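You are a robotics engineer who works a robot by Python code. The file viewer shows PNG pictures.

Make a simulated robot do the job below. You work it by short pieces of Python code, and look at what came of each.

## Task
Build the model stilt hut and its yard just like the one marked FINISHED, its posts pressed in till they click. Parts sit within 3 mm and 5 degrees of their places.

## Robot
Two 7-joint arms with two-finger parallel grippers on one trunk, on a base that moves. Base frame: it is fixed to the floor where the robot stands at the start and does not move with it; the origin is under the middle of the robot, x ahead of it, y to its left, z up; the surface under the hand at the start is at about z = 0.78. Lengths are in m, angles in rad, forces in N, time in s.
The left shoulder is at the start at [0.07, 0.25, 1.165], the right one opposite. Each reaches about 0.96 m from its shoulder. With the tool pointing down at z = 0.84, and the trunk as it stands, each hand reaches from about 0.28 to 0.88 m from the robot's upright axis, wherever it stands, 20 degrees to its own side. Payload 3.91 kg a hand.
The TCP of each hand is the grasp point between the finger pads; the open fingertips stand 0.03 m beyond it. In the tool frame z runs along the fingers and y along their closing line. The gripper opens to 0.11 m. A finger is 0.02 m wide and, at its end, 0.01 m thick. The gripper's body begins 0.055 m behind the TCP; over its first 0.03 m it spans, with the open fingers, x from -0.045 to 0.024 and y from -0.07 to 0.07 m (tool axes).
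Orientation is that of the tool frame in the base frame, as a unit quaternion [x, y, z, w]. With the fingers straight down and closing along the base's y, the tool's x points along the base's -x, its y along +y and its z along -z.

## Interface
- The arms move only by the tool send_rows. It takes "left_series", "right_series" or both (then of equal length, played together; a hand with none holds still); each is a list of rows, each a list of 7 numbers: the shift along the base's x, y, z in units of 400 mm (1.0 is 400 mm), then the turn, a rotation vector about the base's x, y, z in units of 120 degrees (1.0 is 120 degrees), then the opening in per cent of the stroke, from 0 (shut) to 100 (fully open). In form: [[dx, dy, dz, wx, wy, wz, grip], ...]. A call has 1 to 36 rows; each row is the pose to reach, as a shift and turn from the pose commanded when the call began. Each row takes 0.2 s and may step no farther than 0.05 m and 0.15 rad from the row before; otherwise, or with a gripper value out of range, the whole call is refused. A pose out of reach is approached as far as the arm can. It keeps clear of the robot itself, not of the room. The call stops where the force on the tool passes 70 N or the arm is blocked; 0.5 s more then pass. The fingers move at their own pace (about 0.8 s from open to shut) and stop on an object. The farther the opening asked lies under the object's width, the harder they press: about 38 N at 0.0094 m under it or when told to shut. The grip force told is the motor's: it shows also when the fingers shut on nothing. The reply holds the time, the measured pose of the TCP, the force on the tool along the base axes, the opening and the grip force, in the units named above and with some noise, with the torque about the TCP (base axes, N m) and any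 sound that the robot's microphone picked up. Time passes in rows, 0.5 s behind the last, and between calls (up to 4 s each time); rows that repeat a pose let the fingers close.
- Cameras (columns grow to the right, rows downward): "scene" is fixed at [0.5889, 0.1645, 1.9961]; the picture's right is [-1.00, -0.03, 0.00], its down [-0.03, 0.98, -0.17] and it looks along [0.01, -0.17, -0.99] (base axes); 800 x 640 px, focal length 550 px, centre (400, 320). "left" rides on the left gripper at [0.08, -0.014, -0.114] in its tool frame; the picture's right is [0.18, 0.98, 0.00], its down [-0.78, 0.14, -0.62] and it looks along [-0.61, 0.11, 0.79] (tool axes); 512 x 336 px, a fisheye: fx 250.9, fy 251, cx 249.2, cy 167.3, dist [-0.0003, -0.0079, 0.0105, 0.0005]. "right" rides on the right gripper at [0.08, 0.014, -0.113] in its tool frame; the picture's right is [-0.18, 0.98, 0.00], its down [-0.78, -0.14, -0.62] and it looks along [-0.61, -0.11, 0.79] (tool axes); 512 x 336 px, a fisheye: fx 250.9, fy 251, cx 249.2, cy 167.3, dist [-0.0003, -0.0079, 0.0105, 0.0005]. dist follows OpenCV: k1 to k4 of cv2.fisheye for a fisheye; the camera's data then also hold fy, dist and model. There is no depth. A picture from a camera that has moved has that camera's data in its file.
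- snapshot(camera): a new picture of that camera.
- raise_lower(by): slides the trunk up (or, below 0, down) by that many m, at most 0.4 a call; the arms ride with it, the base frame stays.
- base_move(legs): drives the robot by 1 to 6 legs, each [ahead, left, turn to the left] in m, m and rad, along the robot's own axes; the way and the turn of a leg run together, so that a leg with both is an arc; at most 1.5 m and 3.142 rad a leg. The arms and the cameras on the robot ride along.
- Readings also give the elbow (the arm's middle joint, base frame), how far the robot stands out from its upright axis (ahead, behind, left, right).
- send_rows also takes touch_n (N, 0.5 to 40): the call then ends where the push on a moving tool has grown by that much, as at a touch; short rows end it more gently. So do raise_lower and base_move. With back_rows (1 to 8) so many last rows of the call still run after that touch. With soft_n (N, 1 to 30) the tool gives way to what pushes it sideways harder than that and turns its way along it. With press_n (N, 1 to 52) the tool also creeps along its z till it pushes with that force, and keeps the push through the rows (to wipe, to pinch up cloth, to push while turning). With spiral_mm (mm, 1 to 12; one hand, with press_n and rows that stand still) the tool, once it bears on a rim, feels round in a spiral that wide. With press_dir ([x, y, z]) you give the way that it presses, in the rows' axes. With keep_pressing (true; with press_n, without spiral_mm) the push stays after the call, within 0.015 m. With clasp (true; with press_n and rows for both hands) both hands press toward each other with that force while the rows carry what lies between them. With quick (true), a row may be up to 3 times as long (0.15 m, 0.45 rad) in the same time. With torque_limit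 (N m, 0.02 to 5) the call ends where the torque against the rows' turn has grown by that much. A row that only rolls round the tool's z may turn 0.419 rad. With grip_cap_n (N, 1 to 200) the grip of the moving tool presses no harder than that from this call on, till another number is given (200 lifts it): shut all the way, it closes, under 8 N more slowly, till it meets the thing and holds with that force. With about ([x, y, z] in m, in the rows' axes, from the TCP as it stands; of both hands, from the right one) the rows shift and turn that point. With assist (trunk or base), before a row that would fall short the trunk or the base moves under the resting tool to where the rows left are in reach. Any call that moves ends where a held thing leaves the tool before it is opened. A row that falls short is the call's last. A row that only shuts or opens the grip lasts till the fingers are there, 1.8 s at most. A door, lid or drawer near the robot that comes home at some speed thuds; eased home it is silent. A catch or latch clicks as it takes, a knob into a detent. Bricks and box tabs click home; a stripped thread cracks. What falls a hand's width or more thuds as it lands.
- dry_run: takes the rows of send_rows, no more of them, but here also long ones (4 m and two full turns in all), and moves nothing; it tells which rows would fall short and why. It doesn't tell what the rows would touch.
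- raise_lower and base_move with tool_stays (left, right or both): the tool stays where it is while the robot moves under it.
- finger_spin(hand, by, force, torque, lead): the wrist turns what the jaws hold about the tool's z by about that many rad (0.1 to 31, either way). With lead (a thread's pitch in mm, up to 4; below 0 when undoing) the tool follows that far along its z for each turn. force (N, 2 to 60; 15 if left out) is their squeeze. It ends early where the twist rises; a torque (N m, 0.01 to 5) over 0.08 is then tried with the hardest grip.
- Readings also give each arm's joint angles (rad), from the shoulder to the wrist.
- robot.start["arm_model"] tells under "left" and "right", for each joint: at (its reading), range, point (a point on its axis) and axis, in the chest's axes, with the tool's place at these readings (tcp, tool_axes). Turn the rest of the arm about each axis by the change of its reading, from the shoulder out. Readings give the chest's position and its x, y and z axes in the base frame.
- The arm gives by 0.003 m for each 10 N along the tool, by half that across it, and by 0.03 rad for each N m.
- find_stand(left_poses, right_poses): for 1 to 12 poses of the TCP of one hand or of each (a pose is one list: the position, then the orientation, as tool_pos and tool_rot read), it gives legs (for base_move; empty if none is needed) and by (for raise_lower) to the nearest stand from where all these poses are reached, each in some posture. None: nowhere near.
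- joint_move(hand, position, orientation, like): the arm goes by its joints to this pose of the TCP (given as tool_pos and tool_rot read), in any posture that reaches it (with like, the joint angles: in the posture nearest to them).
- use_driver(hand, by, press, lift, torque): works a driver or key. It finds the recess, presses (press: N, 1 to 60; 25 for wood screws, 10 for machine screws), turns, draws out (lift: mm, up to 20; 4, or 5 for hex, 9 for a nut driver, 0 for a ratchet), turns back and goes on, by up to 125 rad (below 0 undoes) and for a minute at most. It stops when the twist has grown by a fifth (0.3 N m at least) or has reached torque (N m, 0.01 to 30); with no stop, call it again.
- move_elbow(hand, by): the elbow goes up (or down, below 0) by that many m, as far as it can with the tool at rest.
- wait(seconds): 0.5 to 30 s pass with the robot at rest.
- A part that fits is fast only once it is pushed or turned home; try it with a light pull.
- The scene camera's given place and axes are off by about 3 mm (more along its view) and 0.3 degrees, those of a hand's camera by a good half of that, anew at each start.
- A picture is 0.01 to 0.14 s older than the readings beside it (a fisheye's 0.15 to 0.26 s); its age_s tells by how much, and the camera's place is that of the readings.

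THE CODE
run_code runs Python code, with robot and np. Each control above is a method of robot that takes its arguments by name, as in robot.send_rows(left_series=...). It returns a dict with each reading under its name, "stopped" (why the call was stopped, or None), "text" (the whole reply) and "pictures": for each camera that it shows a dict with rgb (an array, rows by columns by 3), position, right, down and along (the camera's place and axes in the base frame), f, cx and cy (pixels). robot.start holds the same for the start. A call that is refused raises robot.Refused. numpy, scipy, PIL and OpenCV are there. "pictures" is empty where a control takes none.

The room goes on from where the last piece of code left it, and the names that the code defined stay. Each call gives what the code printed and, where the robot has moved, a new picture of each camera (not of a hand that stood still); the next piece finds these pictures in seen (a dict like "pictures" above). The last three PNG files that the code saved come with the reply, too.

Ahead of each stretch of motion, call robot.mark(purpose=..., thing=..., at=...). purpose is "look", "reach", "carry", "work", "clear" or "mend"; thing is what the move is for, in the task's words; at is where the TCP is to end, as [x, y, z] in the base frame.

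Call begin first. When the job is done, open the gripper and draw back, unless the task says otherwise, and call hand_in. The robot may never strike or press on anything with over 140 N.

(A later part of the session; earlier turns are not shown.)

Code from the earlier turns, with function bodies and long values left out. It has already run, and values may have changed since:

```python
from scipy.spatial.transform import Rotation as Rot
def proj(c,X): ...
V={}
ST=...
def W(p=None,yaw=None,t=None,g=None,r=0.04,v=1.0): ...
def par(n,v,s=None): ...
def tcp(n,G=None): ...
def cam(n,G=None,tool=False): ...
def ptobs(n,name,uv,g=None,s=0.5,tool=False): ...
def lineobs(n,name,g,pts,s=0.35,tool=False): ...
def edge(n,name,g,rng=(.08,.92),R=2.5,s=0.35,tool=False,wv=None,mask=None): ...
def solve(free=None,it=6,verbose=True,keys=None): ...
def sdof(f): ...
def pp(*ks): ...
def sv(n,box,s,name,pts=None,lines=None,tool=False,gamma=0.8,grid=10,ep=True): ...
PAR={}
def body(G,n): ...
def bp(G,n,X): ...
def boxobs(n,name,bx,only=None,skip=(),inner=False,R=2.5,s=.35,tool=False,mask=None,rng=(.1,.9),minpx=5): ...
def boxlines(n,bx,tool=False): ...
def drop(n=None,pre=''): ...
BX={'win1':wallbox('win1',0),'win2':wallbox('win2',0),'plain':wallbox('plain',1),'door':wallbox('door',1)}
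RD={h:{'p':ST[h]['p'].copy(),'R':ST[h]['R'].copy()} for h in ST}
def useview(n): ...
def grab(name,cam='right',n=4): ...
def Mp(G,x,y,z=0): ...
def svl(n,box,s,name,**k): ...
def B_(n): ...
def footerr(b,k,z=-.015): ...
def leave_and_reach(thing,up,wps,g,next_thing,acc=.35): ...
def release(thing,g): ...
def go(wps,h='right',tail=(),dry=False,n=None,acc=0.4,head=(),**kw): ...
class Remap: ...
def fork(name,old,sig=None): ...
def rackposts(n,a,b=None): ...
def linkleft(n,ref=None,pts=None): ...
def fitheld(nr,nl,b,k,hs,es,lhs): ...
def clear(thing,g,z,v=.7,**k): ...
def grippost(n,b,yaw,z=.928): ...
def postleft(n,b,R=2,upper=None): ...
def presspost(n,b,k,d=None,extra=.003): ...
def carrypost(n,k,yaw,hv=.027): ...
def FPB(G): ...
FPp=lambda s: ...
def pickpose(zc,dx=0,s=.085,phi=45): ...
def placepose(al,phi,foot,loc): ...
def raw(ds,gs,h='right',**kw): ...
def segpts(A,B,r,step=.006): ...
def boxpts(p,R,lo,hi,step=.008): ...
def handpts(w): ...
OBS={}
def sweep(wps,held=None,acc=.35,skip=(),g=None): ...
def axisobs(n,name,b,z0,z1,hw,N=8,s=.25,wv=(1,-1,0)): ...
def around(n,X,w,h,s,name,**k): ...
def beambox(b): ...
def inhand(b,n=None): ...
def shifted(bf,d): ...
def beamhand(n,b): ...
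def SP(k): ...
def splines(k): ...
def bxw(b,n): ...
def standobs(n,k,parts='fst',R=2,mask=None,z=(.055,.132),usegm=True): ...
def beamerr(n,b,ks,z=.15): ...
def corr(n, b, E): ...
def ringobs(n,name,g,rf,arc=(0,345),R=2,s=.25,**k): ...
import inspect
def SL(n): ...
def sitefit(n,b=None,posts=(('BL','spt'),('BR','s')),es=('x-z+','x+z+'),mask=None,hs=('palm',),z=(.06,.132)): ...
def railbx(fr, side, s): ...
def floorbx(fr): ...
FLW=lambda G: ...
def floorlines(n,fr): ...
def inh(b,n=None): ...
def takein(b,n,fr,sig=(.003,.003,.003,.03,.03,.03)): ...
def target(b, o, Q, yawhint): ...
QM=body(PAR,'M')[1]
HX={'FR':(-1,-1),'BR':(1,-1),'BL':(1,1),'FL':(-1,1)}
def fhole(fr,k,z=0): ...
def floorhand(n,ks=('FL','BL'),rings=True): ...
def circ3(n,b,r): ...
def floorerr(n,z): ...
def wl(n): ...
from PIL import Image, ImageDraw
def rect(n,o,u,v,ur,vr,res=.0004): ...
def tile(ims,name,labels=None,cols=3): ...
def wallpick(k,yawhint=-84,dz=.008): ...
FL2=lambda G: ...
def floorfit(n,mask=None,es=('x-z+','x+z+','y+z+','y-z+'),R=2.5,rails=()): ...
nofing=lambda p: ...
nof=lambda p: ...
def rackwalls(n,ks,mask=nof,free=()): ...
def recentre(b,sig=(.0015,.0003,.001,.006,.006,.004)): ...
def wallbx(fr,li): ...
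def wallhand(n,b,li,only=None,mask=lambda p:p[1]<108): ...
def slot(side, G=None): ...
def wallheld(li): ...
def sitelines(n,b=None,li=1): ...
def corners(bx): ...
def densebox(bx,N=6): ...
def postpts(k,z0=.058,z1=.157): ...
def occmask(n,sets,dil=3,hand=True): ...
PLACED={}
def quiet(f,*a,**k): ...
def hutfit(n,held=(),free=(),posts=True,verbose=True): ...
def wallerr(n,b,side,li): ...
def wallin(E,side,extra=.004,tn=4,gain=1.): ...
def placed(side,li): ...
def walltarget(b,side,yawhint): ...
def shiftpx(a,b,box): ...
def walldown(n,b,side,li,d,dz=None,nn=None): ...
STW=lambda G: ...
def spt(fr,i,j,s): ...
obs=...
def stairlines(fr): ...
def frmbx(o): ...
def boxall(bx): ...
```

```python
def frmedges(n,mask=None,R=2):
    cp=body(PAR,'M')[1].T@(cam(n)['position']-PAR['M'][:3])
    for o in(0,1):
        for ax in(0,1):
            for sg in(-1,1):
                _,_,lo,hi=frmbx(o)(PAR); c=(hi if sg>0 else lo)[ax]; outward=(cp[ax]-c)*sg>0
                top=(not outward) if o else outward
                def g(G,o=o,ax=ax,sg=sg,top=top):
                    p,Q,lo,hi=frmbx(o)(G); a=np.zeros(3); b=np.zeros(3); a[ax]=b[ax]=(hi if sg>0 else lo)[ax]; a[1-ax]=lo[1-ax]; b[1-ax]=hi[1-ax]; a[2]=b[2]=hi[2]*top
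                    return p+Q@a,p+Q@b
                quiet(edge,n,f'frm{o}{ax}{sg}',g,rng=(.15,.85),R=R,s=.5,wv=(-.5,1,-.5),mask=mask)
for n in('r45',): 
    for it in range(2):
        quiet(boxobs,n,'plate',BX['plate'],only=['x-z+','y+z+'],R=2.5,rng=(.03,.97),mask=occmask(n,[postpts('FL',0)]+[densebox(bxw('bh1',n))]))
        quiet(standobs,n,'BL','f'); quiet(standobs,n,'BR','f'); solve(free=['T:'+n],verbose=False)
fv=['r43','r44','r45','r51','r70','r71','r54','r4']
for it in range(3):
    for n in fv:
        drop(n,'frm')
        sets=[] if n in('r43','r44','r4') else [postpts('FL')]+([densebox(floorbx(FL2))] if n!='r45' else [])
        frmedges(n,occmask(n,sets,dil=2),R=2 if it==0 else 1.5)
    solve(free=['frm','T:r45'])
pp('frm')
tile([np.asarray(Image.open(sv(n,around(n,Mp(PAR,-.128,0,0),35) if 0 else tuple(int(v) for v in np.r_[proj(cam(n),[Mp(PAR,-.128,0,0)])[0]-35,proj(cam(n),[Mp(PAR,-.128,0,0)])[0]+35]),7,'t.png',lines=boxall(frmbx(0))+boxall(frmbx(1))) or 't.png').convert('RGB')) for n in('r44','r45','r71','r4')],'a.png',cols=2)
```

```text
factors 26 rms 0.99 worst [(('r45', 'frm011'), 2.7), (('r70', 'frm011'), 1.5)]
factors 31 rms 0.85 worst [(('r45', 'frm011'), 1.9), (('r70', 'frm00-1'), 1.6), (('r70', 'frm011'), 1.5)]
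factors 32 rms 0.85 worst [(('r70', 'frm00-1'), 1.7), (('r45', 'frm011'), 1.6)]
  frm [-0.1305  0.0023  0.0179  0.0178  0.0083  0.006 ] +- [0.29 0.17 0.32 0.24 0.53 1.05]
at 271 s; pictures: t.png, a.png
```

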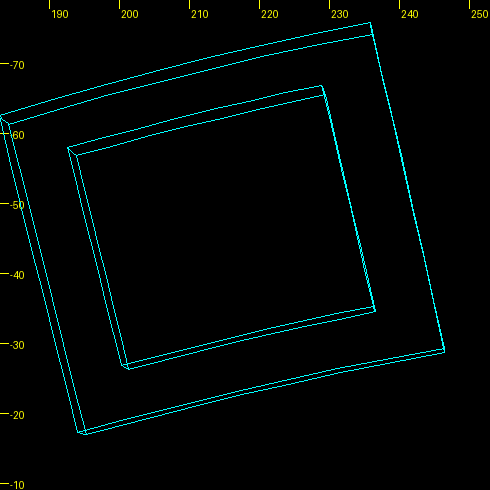

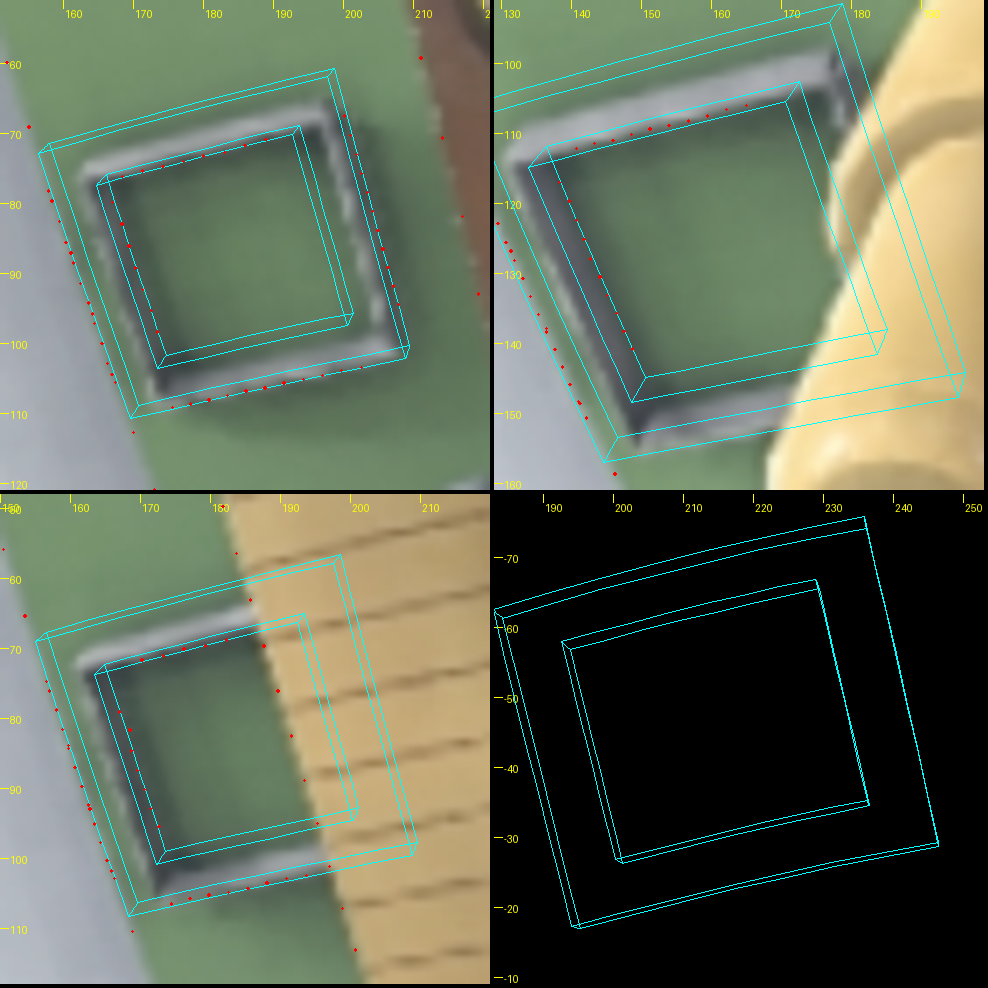

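```python
for n in fv: drop(n,'frm')
par('frm',[-.1281,0,.021,.021,.002,.008],[.001,.001,.001,.001,.001,.003]); solve(free=['T:r45'])
def crop(n,P3,r,s,**k):
    uv=proj(cam(n),[P3])[0]; box=tuple(int(v) for v in np.r_[uv-r,uv-r+2*r]); (svl if V[n]['cam']=='left' else sv)(n,box,s,'t.png',**k); return np.asarray(Image.open('t.png').convert('RGB'))
Lf=boxall(frmbx(0))+boxall(frmbx(1))
tile([crop(n,Mp(PAR,-.128,0,0),35,7,lines=Lf,ep=False) for n in('r45','r50','r71','l45')],'a.png',cols=2)
tile([crop(n,np.array([.63,.49,.83]),40,6,ep=False) for n in('r59','r64','l45','scene0')],'b.png',cols=2)
```

```text
factors 4 rms 0.81 worst []
at 271 s; pictures: a.png, t.png, b.png
```

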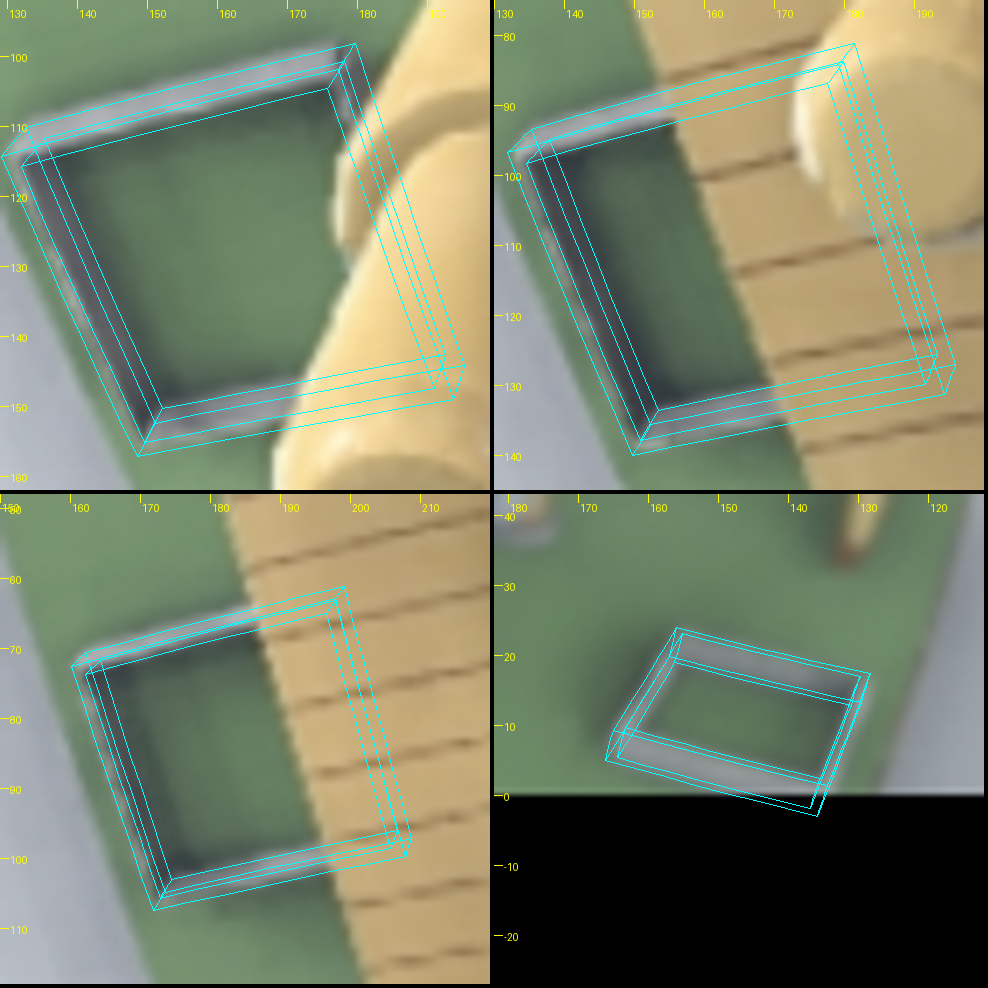

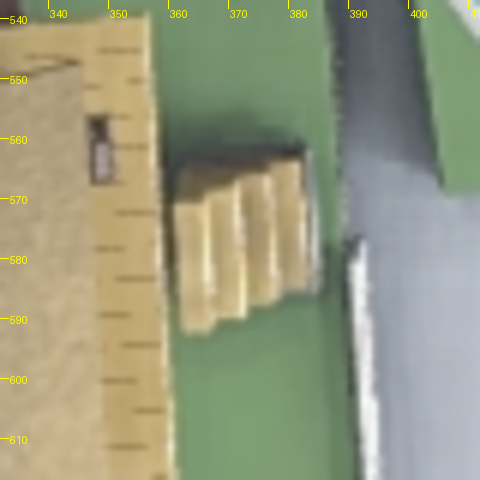

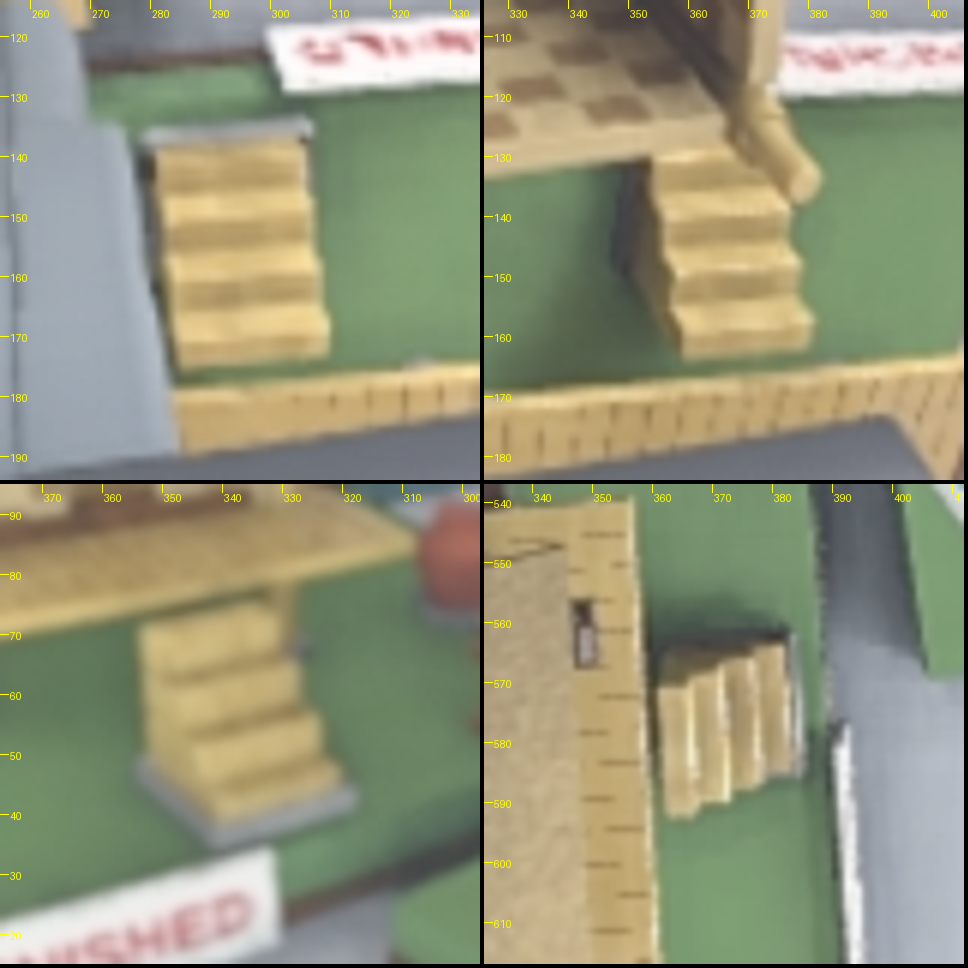

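```python
par('frm',[-.1281,0.0002,.0208,.0208,.002,.0065],[.001,.001,.001,.001,.001,.003])
OBS['stairs']=np.array([[*bp(PAR,'stairs',[x,y,z]),.002] for x in np.linspace(-.018,.018,5) for y in(-.018,.018) for z in np.linspace(.002,(x+.03)/.048*.048,4)])
useview('r72')
r=clear('door wall',26,1.005,v=.7,yaw=ST['right']['yaw'])
p=ST['right']['p'].copy(); pk=bp(PAR,'stairs',[.003,0,.048]); yp=np.degrees(PAR['stairs'][5]); print(pk,yp)
wp=[W([p[0]+.003,p[1]-.015,1.025],-80,g=30,r=.02),W([.50,.15,1.02],-84,g=45,r=.06),W([pk[0],pk[1],.93],yp,g=56,r=.035),W(pk,yp,g=56,v=.35)]
r=go(wp,dry=True); sweep(wp)
assert 'every row' in r['text']
```

```text
grip [26, 26, 26, 26]
t 272.1 stop: None | est [0.4446 0.3414 1.005 ] -79.02 read [0.4439 0.3413 1.0043] yaw -78.97 tilt [ 0.02 -0.16] 
    F [-0.1, 0.5, 0.4] Tq [-0.01, 0.0, 0.01] w 0.0287 gf 0.0 q [1.36, 0.222, -1.478, 1.56, -1.784, 1.613, 0.218] elb [0.5725, -0.0104, 1.1854]
[ 0.5606 -0.2679  0.8482] -92.0298012163684
20 rows: every row is in reach
21 rows; nearest: [((0.011, 20), ('hand', 'stairs')), ((0.033, 2), ('hand', 'postFR')), ((0.039, 0), ('hand', 'wallF'))]
at 272 s; pictures: scene, right
```

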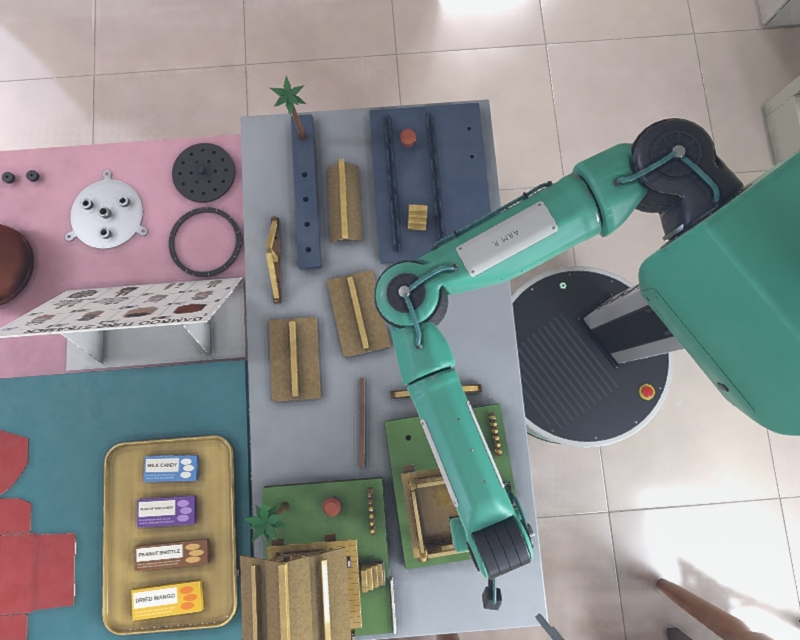

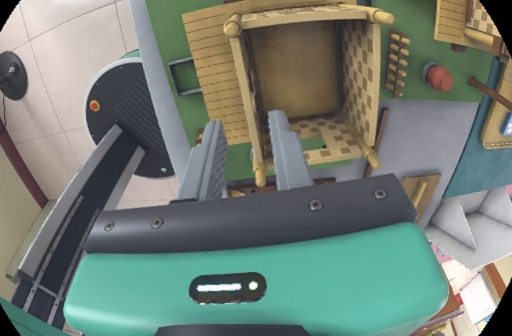

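```python
grab('r73'); hutfit('r73'); sv('r73',(170,0,410,200),4.5,'b.png',lines=sum([boxlines('r73',b) for b in PLACED.values()],[])+sum([splines(k) for k in HX],[]),ep=False)
robot.mark(purpose='reach',thing='stairs',at=[float(x) for x in pk])
r=go(wp,tail=[0]); grab('r74'); n='r74'
takein('sh',n,STW,sig=(.003,.0005,.002,.01,.01,.01)); x=PAR['sh'].copy(); x[1]=0; x[3]=0; x[5]=0; par('sh',x,[.003,.0004,.0015,.006,.008,.006])
sv(n,(180,40,320,200),6,'a.png',lines=stairlines(inh('sh',n)))
```

```text
factors 9 rms 0.70 worst [(('r73', 'TFL'), 1.6)]
grip [27, 31, 35, 38, 42, 45, 46, 48, 49, 50, 51, 52, 53, 55, 56, 56, 56, 56, 56, 56, 0]
t 278.0 stop: None | est [ 0.5606 -0.2679  0.8482] -92.03 read [ 0.5624 -0.2684  0.849 ] yaw -92.11 tilt [-0.17 -0.16] 
    F [0.2, -0.7, 3.0] Tq [0.0, 0.0, 0.0] w 0.0394 gf 37.8 q [0.935, 1.7, -1.723, 2.119, -1.981, 0.874, -0.309] elb [0.4455, -0.5241, 1.2832]
sh [ 0.0035 -0.0024  0.0483  0.0033  0.0022 -0.0037] [[-1.0, 0.0, -0.0], [0.0, 1.0, 0.0], [0.0, 0.0, -1.0]]
at 278 s; pictures: scene, right, b.png, a.png
```

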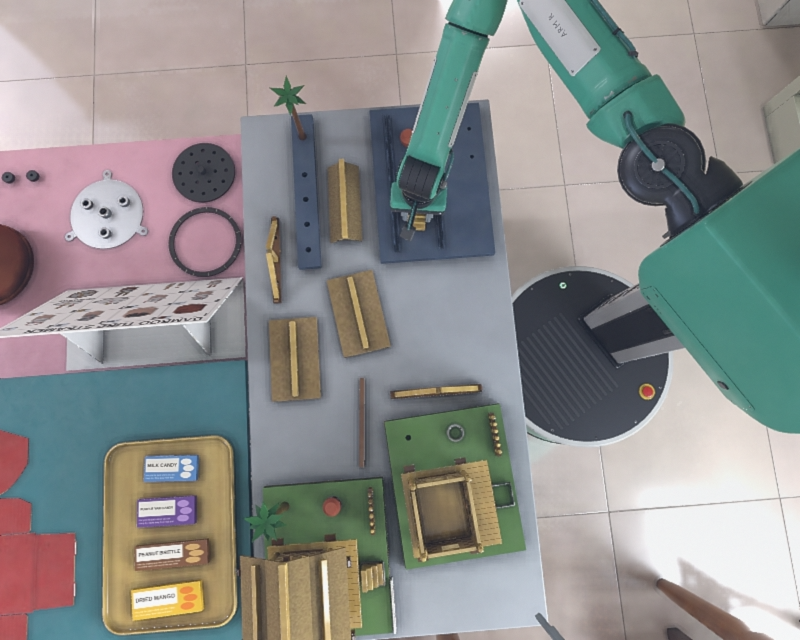

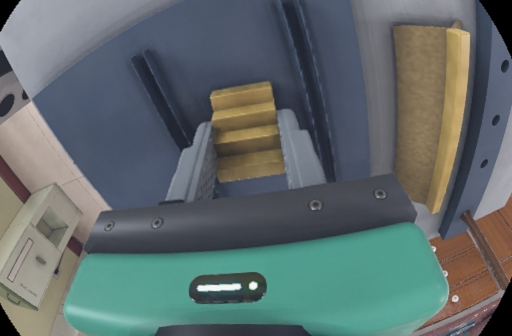

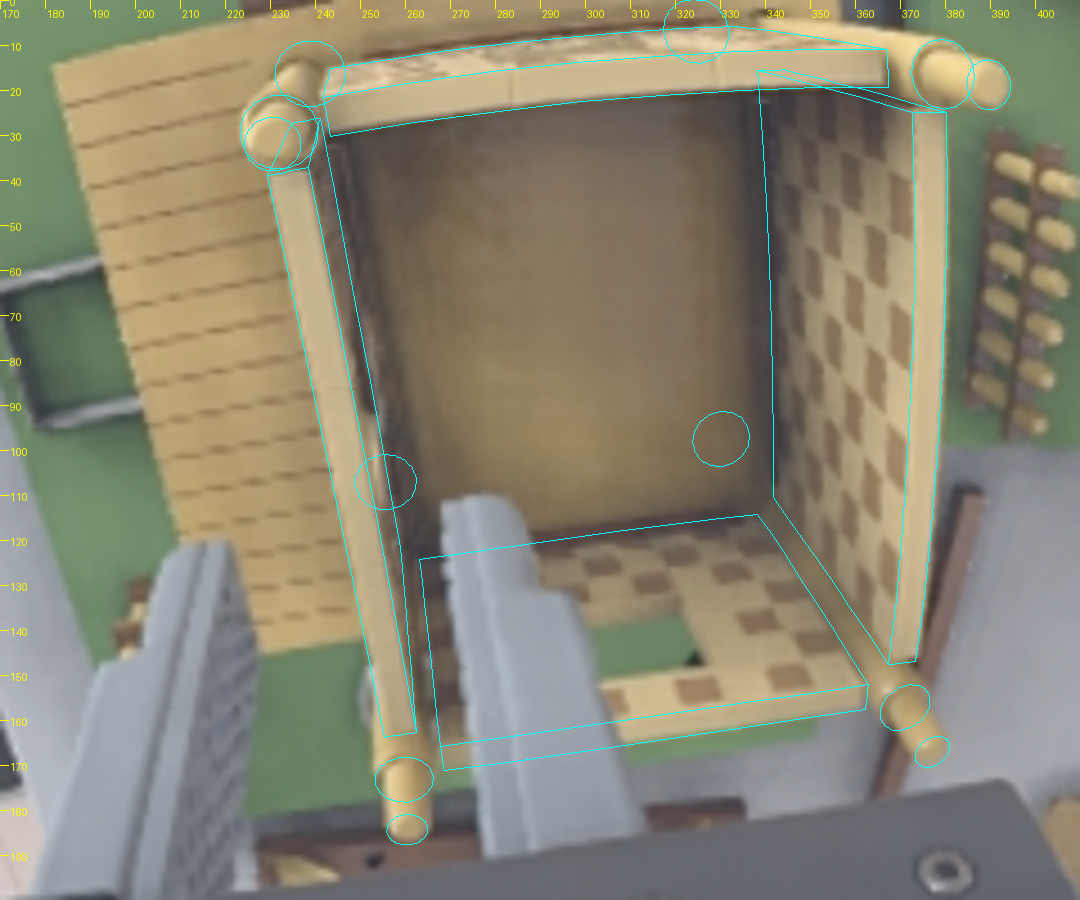

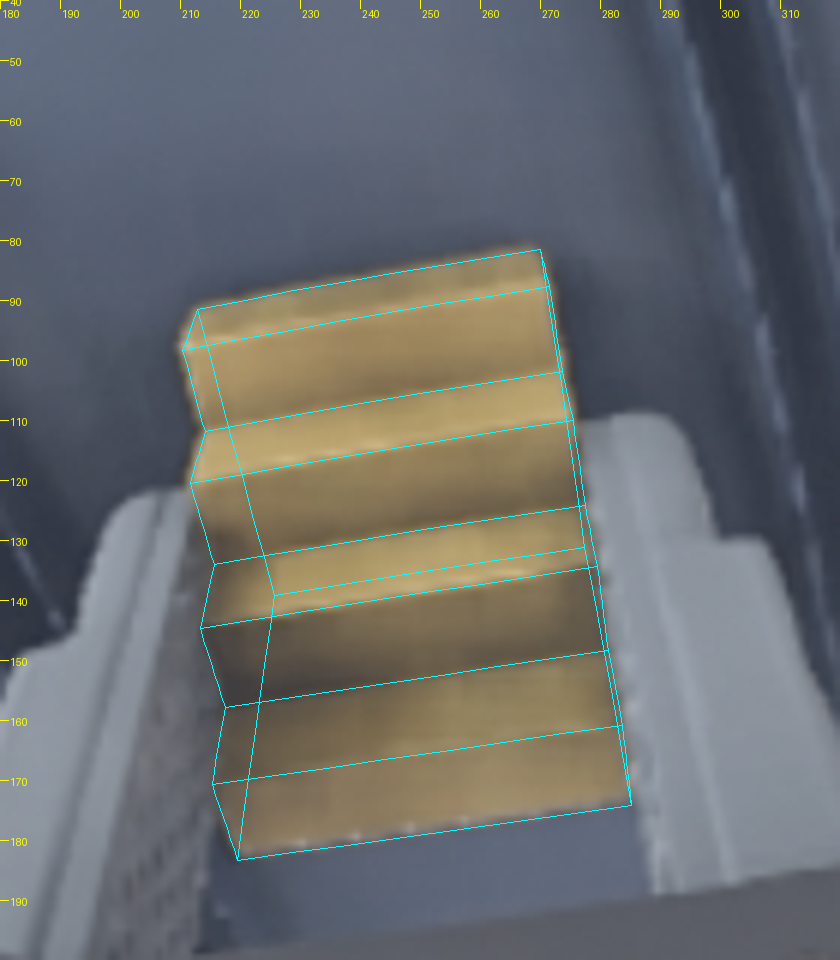

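```python
def stairhand(n,b='sh'):
    fr=inh(b)
    for it in range(2):
        for nm,a,c in(('fb',(0,0,-1),(0,0,1)),('tb',(4,4,-1),(4,4,1)),('r1',(0,1,1),(1,1,1)),('l1',(0,1,-1),(1,1,-1))):
            quiet(edge,n,b+nm,lambda G,a=a,c=c:(spt(fr,*a)(G),spt(fr,*c)(G)),R=1.8,s=.35,tool=True)
        solve(free=[b],verbose=it==1)
    pp(b)
stairhand('r74'); OBS.pop('stairs')
SF=lambda G:(Mp(G,G['frm'][0],G['frm'][1],0),body(G,'M')[1])
tg,ty,tt=target('sh',*SF(PAR),10); print(tg,ty,tt); tg[2]+=.0115; tg[:2]+=[-.0005,-.0005]; s=ST['right']; p=s['p'].copy()
wp=[W([p[0],p[1],.87],s['yaw'],v=.4,r=.01),W([p[0],p[1]+.01,.96],s['yaw']+5,v=.8,r=.04),W([.43,.05,.985],-30,r=.08),W([tg[0]-.003,tg[1],.97],ty,r=.03),W([tg[0]-.001,tg[1],.90],ty,v=.45,r=.01),W(tg,ty,v=.2)]
heldS=np.array([[.003-x,y,.048-z,.002] for x in np.linspace(-.018,.018,5) for y in(-.018,0,.018) for z in np.linspace(.002,(x+.03),4)])
r=go(wp,dry=True,acc=.35); sweep(wp,heldS,g=.04)
```

```text
factors 4 rms 0.86 worst []
  sh [ 0.0041 -0.      0.0478  0.0019 -0.0033 -0.0011] +- [0.24 0.14 0.48 5.63 7.36 5.14]
[0.3741 0.3285 0.8527] 10.394553295905038 [0.0013 0.0036 0.    ]
25 rows: every row is in reach
25 rows; nearest: [((0.0, 23), ('held', 'floor')), ((0.007, 24), ('hand', 'floor')), ((0.011, 24), ('held', 'plate')), ((0.022, 24), ('hand', 'postFL')), ((0.022, 24), ('hand', 'postFR')), ((0.025, 24), ('hand', 'wallF')), ((0.029, 24), ('hand', 'plate')), ((0.035, 23), ('hand', 'wallL')), ((0.036, 24), ('hand', 'wallR')), ((0.042, 24), ('hand', 'fence')), ((0.047, 15), ('held', 'postFR'))]
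at 278 s; pictures: scene
```

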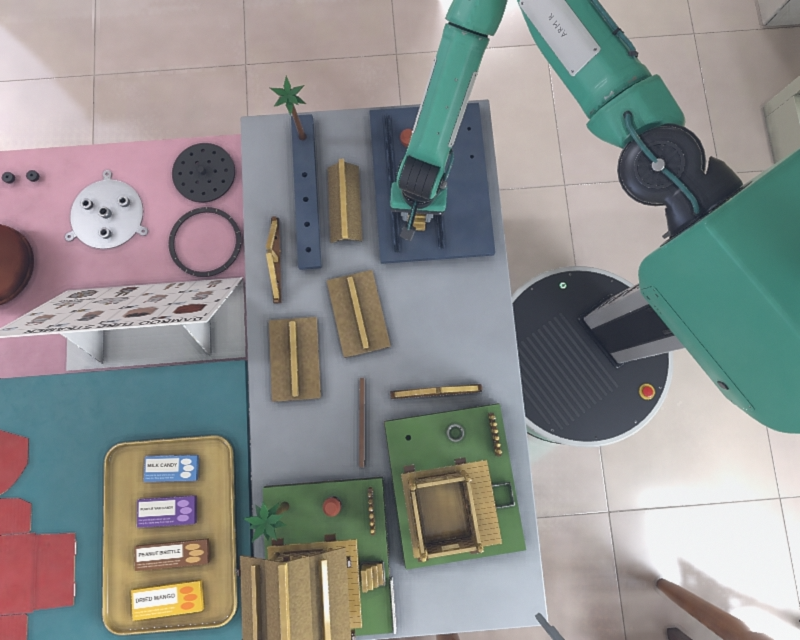

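```python
robot.mark(purpose='carry',thing='stairs',at=[float(tg[0]),float(tg[1]),0.853])
r=go(wp,acc=.35); grab('r75'); grab('l75','left'); n='r75'
stairhand(n)
sv(n,(100,0,400,200),3.6,'a.png',lines=stairlines(inh('sh',n))+Lf+boxlines(n,BX['plate'])+boxlines(n,floorbx(FL2)))
svl('l75',(110,0,200,90),9,'b.png',lines=stairlines(inh('sh',n))+Lf)
```

```text
grip [0, 0, 0, 0, 0, 0, 0, 0, 0, 0, 0, 0, 0, 0, 0, 0, 0, 0, 0, 0, 0, 0, 0, 0, 0]
t 284.0 stop: None | est [0.3736 0.328  0.8642] 10.39 read [0.3733 0.3288 0.8619] yaw 10.44 tilt [0.23 0.02] 
    F [0.4, 0.5, -1.1] Tq [0.01, 0.01, -0.01] w 0.0394 gf 37.7 q [1.189, 0.157, -1.656, 1.562, -1.957, 1.424, -1.218] elb [0.5426, -0.0025, 1.1174]
factors 8 rms 0.75 worst []
  sh [ 0.0042  0.      0.0475  0.0016 -0.0068  0.    ] +- [0.17 0.12 0.4  5.43 6.94 4.66]
at 284 s; pictures: scene, right, a.png, b.png
```

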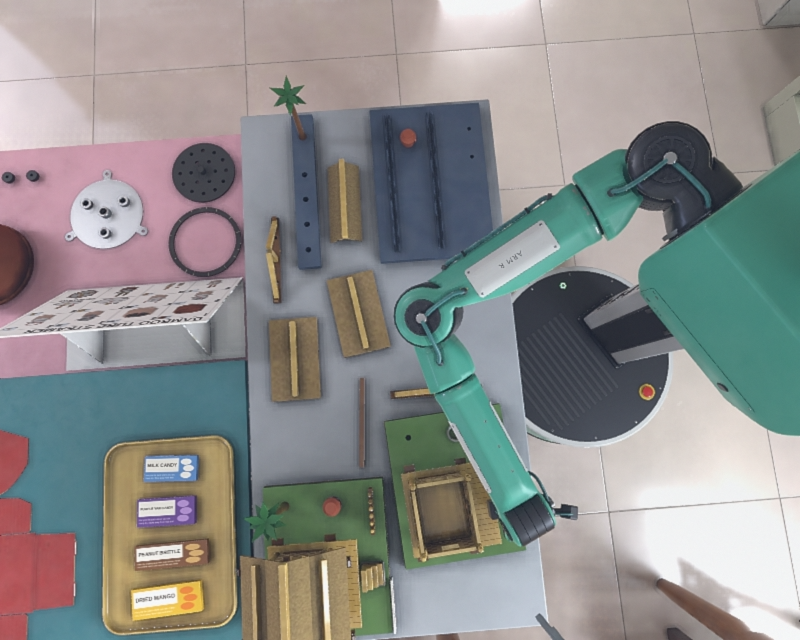

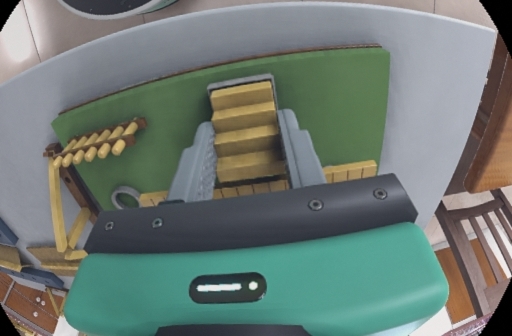

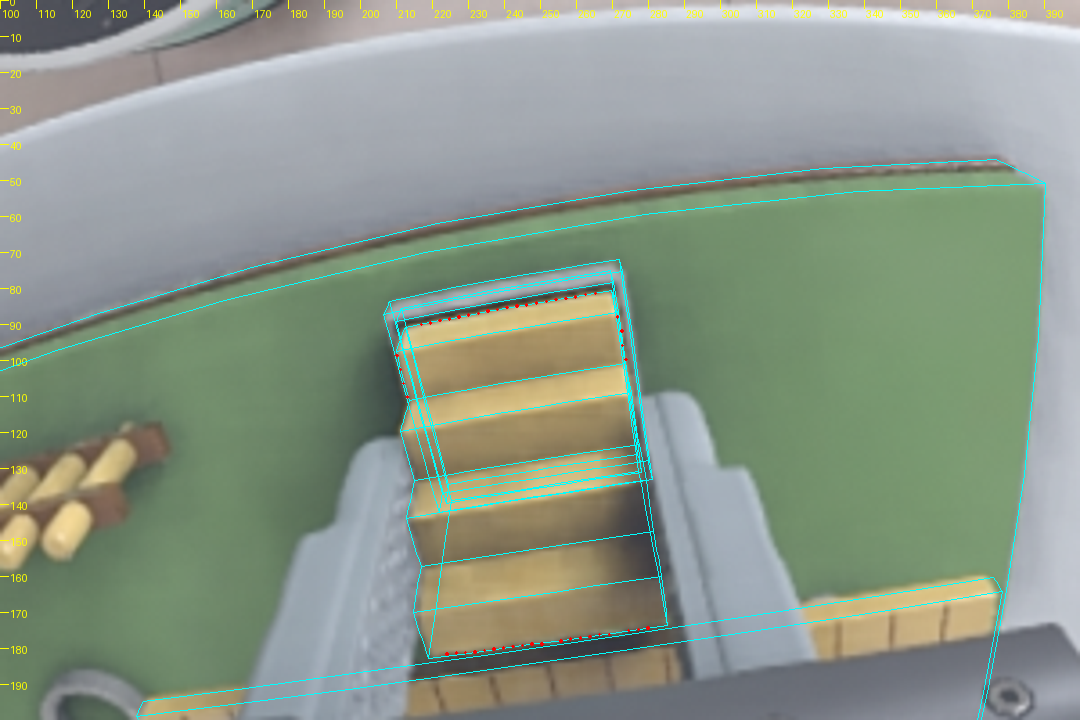

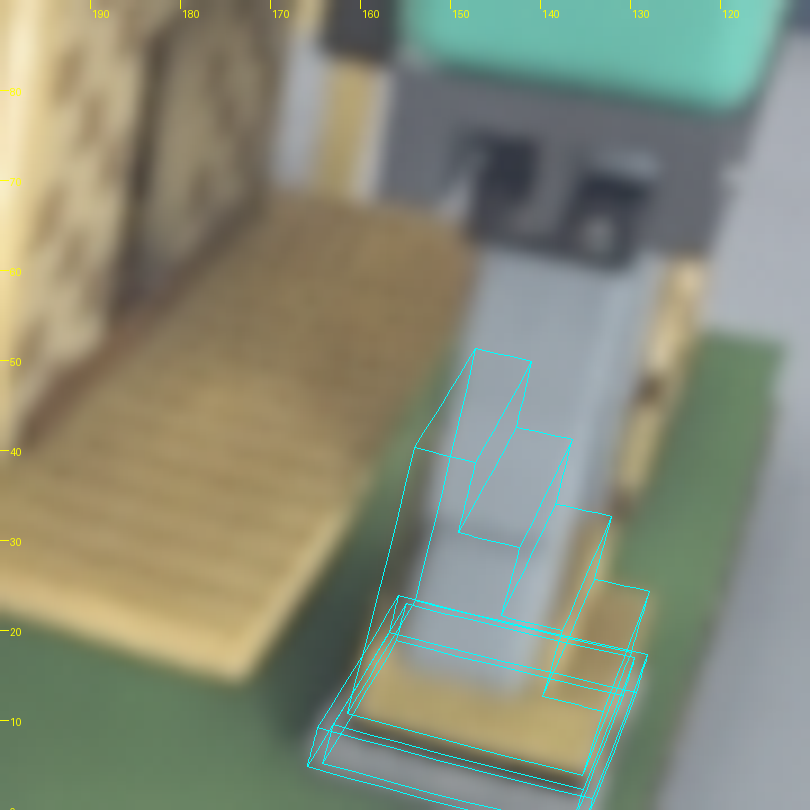

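```python
n='r75'; m=occmask(n,[np.array([spt(inh('sh',n),i,j,s_)(PAR) for i,j in((0,0),(0,1),(3,4),(4,4),(4,0)) for s_ in(1,-1)])],dil=1)
for it in range(2):
    quiet(boxobs,n,'plate',BX['plate'],only=['y+z+','y-z+','x-z-'],R=2.5,rng=(.03,.97),mask=lambda p:m(p) and (p[1]<150 if p[0]>200 else (p[1]<135 or 175<p[1]<200)))
    quiet(boxobs,n,'fl2',floorbx(FL2),only=['x-z-'],R=2,rng=(.02,.98),mask=lambda p:m(p) and p[0]>320)
    solve(free=['T:'+n])
def stairerr(n):
    y,sd=sdof(lambda G:np.r_[body(G,'M')[1].T@(inh('sh',n)(G)[0]-SF(G)[0]),Rot.from_matrix(body(G,'M')[1].T@inh('sh',n)(G)[1]).as_rotvec()]); print((y*1000).round(2),(sd*1000).round(2)); print(tcp(n)[0],ST['right']['p']); return y
e=stairerr(n)
sv(n,(195,60,290,125),11,'a.png',lines=stairlines(inh('sh',n))[:0]+Lf,ep=False); sv(n,(195,60,290,125),11,'b.png',ep=False)
```

```text
factors 4 rms 1.62 worst [(('r75', 'plate:x-z-'), 2.7), (('r75', 'fl2:x-z-'), 1.5)]
factors 4 rms 1.63 worst [(('r75', 'plate:x-z-'), 2.7), (('r75', 'fl2:x-z-'), 1.5)]
[-0.53  0.3  10.64  4.9  -4.5  -2.47] [0.21 0.23 0.22 1.3  1.43 1.27]
[0.3736 0.3285 0.8631] [0.3736 0.328  0.8642]
at 284 s; pictures: a.png, b.png
```

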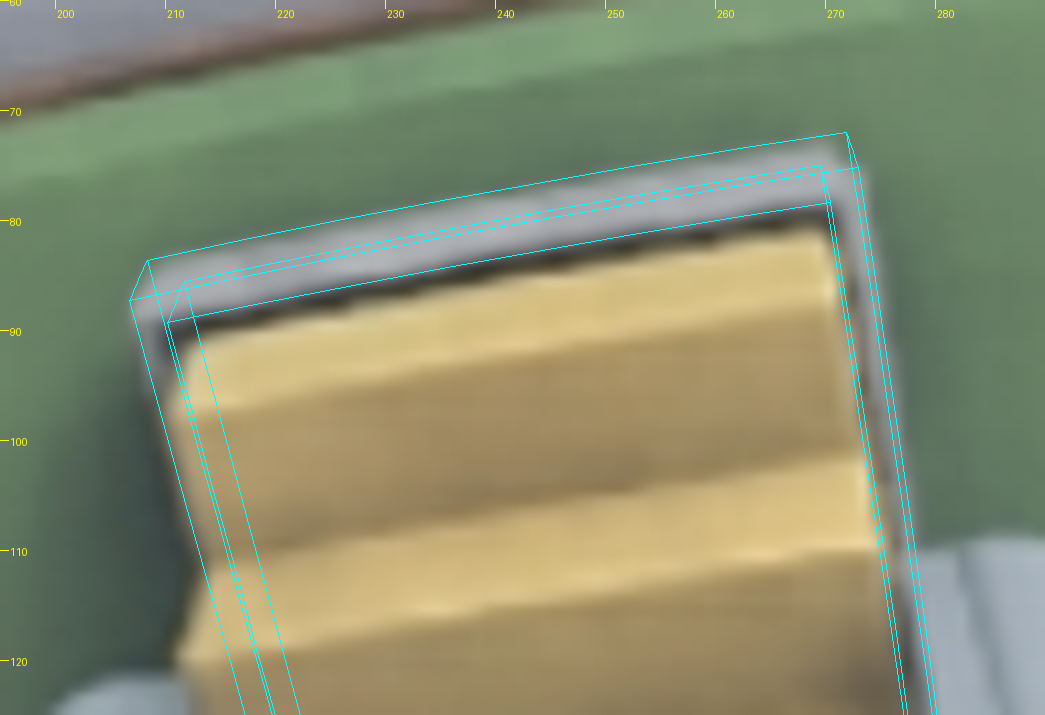

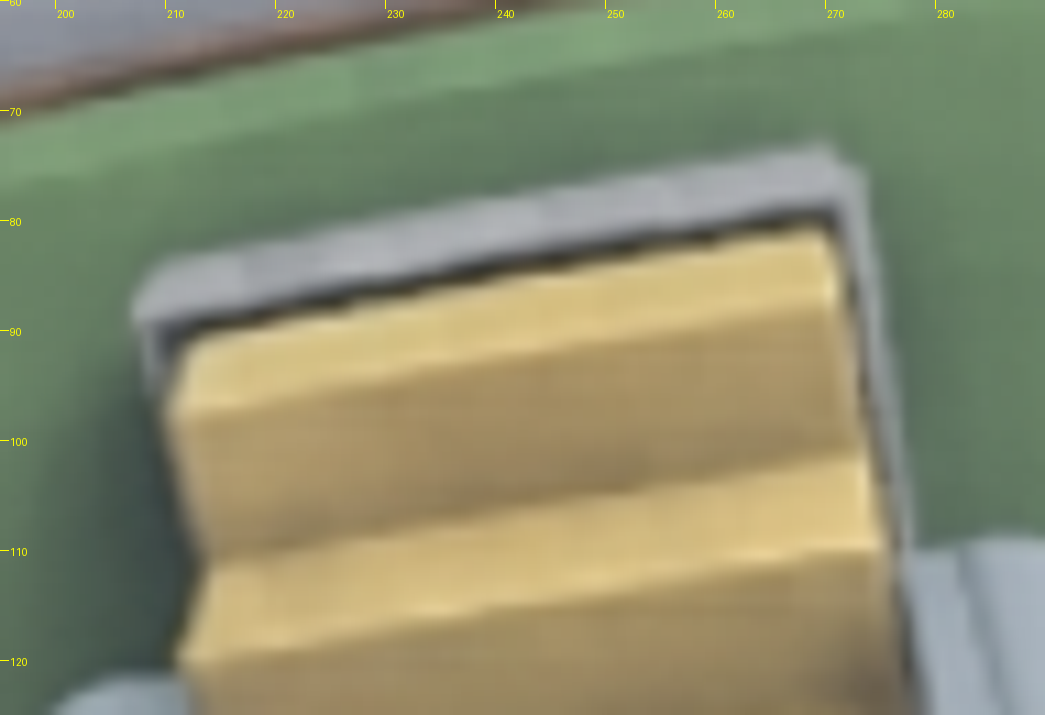

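```python
s=ST['right']; p=s['p'].copy(); q=p+QM@np.array([.0006,.0002,0]); t=s['t']; yaw=s['yaw']
z0=RD['right']['p'][2]
r=go([W([q[0],q[1],p[2]-.002],yaw,t=t,v=.04,r=.0005),W([q[0],q[1],p[2]-.0145],yaw,t=t,v=.045)],touch_n=4); print('went down',z0-RD['right']['p'][2])
grab('r76'); grab('l76','left'); n='r76'
for it in range(2):
    quiet(boxobs,n,'plate',BX['plate'],only=['y+z+','y-z+','x-z-'],R=3,rng=(.03,.97),mask=lambda p:m(p) and (p[1]<150 if p[0]>200 else (p[1]<135 or 175<p[1]<200)))
    quiet(boxobs,n,'fl2',floorbx(FL2),only=['x-z-'],R=2,rng=(.02,.98),mask=lambda p:m(p) and p[0]>320)
    solve(free=['T:'+n])
e=stairerr(n)
sv(n,(195,60,290,125),8,'a.png',ep=False); svl('l76',(110,0,200,90),8,'b.png')
```

```text
grip [0, 0, 0, 0, 0, 0, 0, 0]
t 286.2 stop: stopped in row 8 (right hand): the force on the tool changed by as much as was asked; the commanded pose now lies on the row's line, as far along as the tool got | est [0.3735 0.3287 0.853 ] 10.44 read [0.3735 0.3287 0.853 ] yaw 10.44 tilt [0.23 0.02] 
    F [0.5, 0.4, 0.1] Tq [0.01, 0.02, 0.0] w 0.0394 gf 37.4 q [1.176, 0.154, -1.665, 1.545, -1.965, 1.41, -1.225] elb [0.5384, 0.001, 1.1119]
   > stopped in row 8 (right hand): the force on the tool changed by as much as was asked; the commanded pose now lies on the row's line, as far along as the tool got
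went down 0.008900000000000019
factors 3 rms 0.28 worst []
factors 3 rms 0.27 worst []
[-1.48  0.16  0.19  2.59 -6.08 -0.64] [0.18 0.23 0.24 1.38 1.46 1.23]
[0.3726 0.3283 0.8526] [0.3735 0.3287 0.853 ]
at 286 s; pictures: scene, right, a.png, b.png
```

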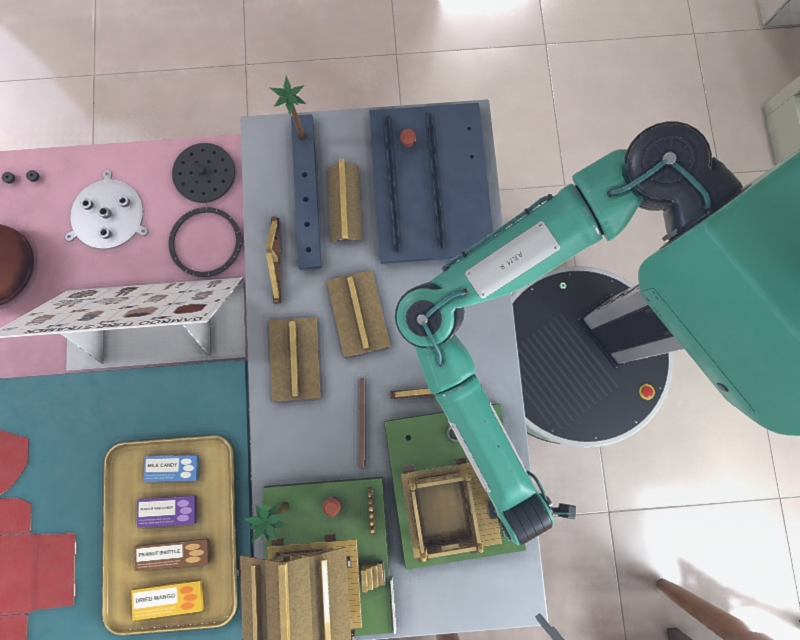

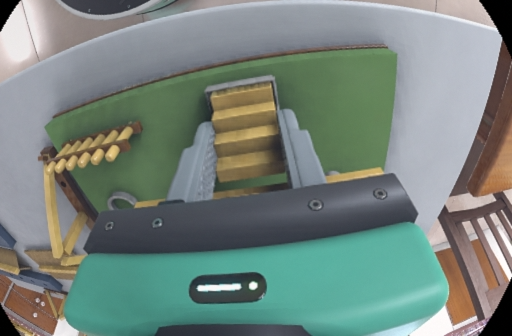

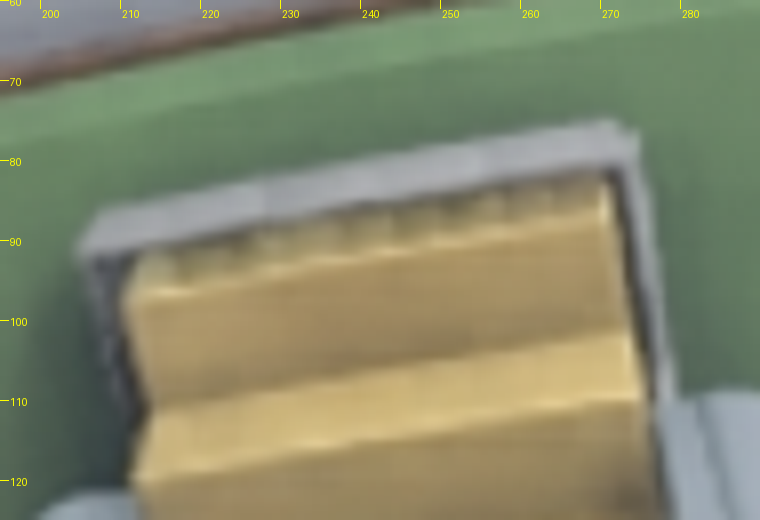

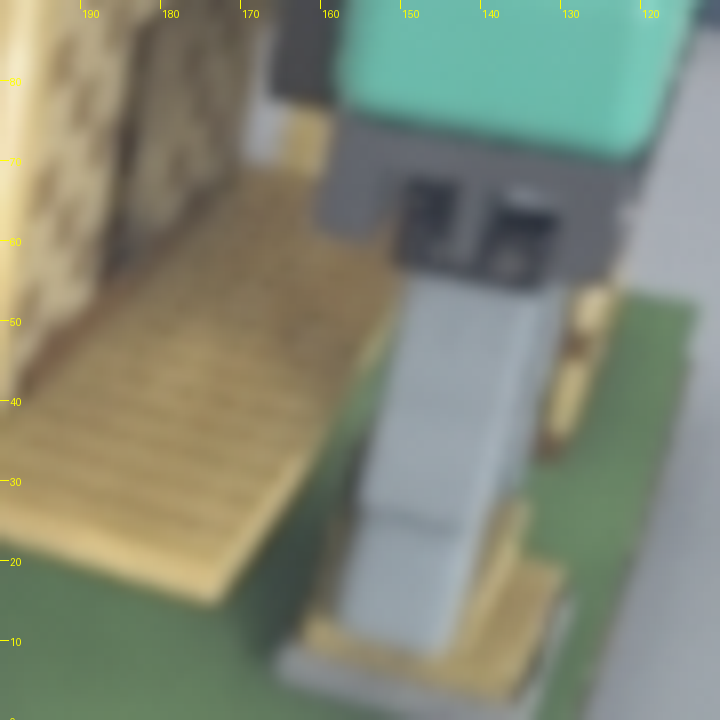

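```python
OBS['stairs']=np.array([[*(SF(PAR)[0]+QM@np.array([x,y,z])),.002] for x in np.linspace(-.018,.018,5) for y in(-.018,.018) for z in np.linspace(.002,(x+.03),4)])
print(PAR['ring'])
J0=np.array([.585,-.455,.825])
tile([crop(n,J0,35,7,ep=False) for n in('r63','r69','r2','r23')],'a.png',cols=2)
tile([crop(n,Mp(PAR,-.054,-.143,0),25,10,ep=False) for n in('r64','r66','r54','r76')],'b.png',cols=2)
tile([crop(n,np.array([.716,.352,.825]),r,int(250/r),ep=False) for n,r in(('r39',35),('l45',20),('r56',25),('r50',25))],'c.png',cols=2)
```

```text
[-0.054 -0.143  0.006]
at 286 s; pictures: b.png, t.png, c.png
```

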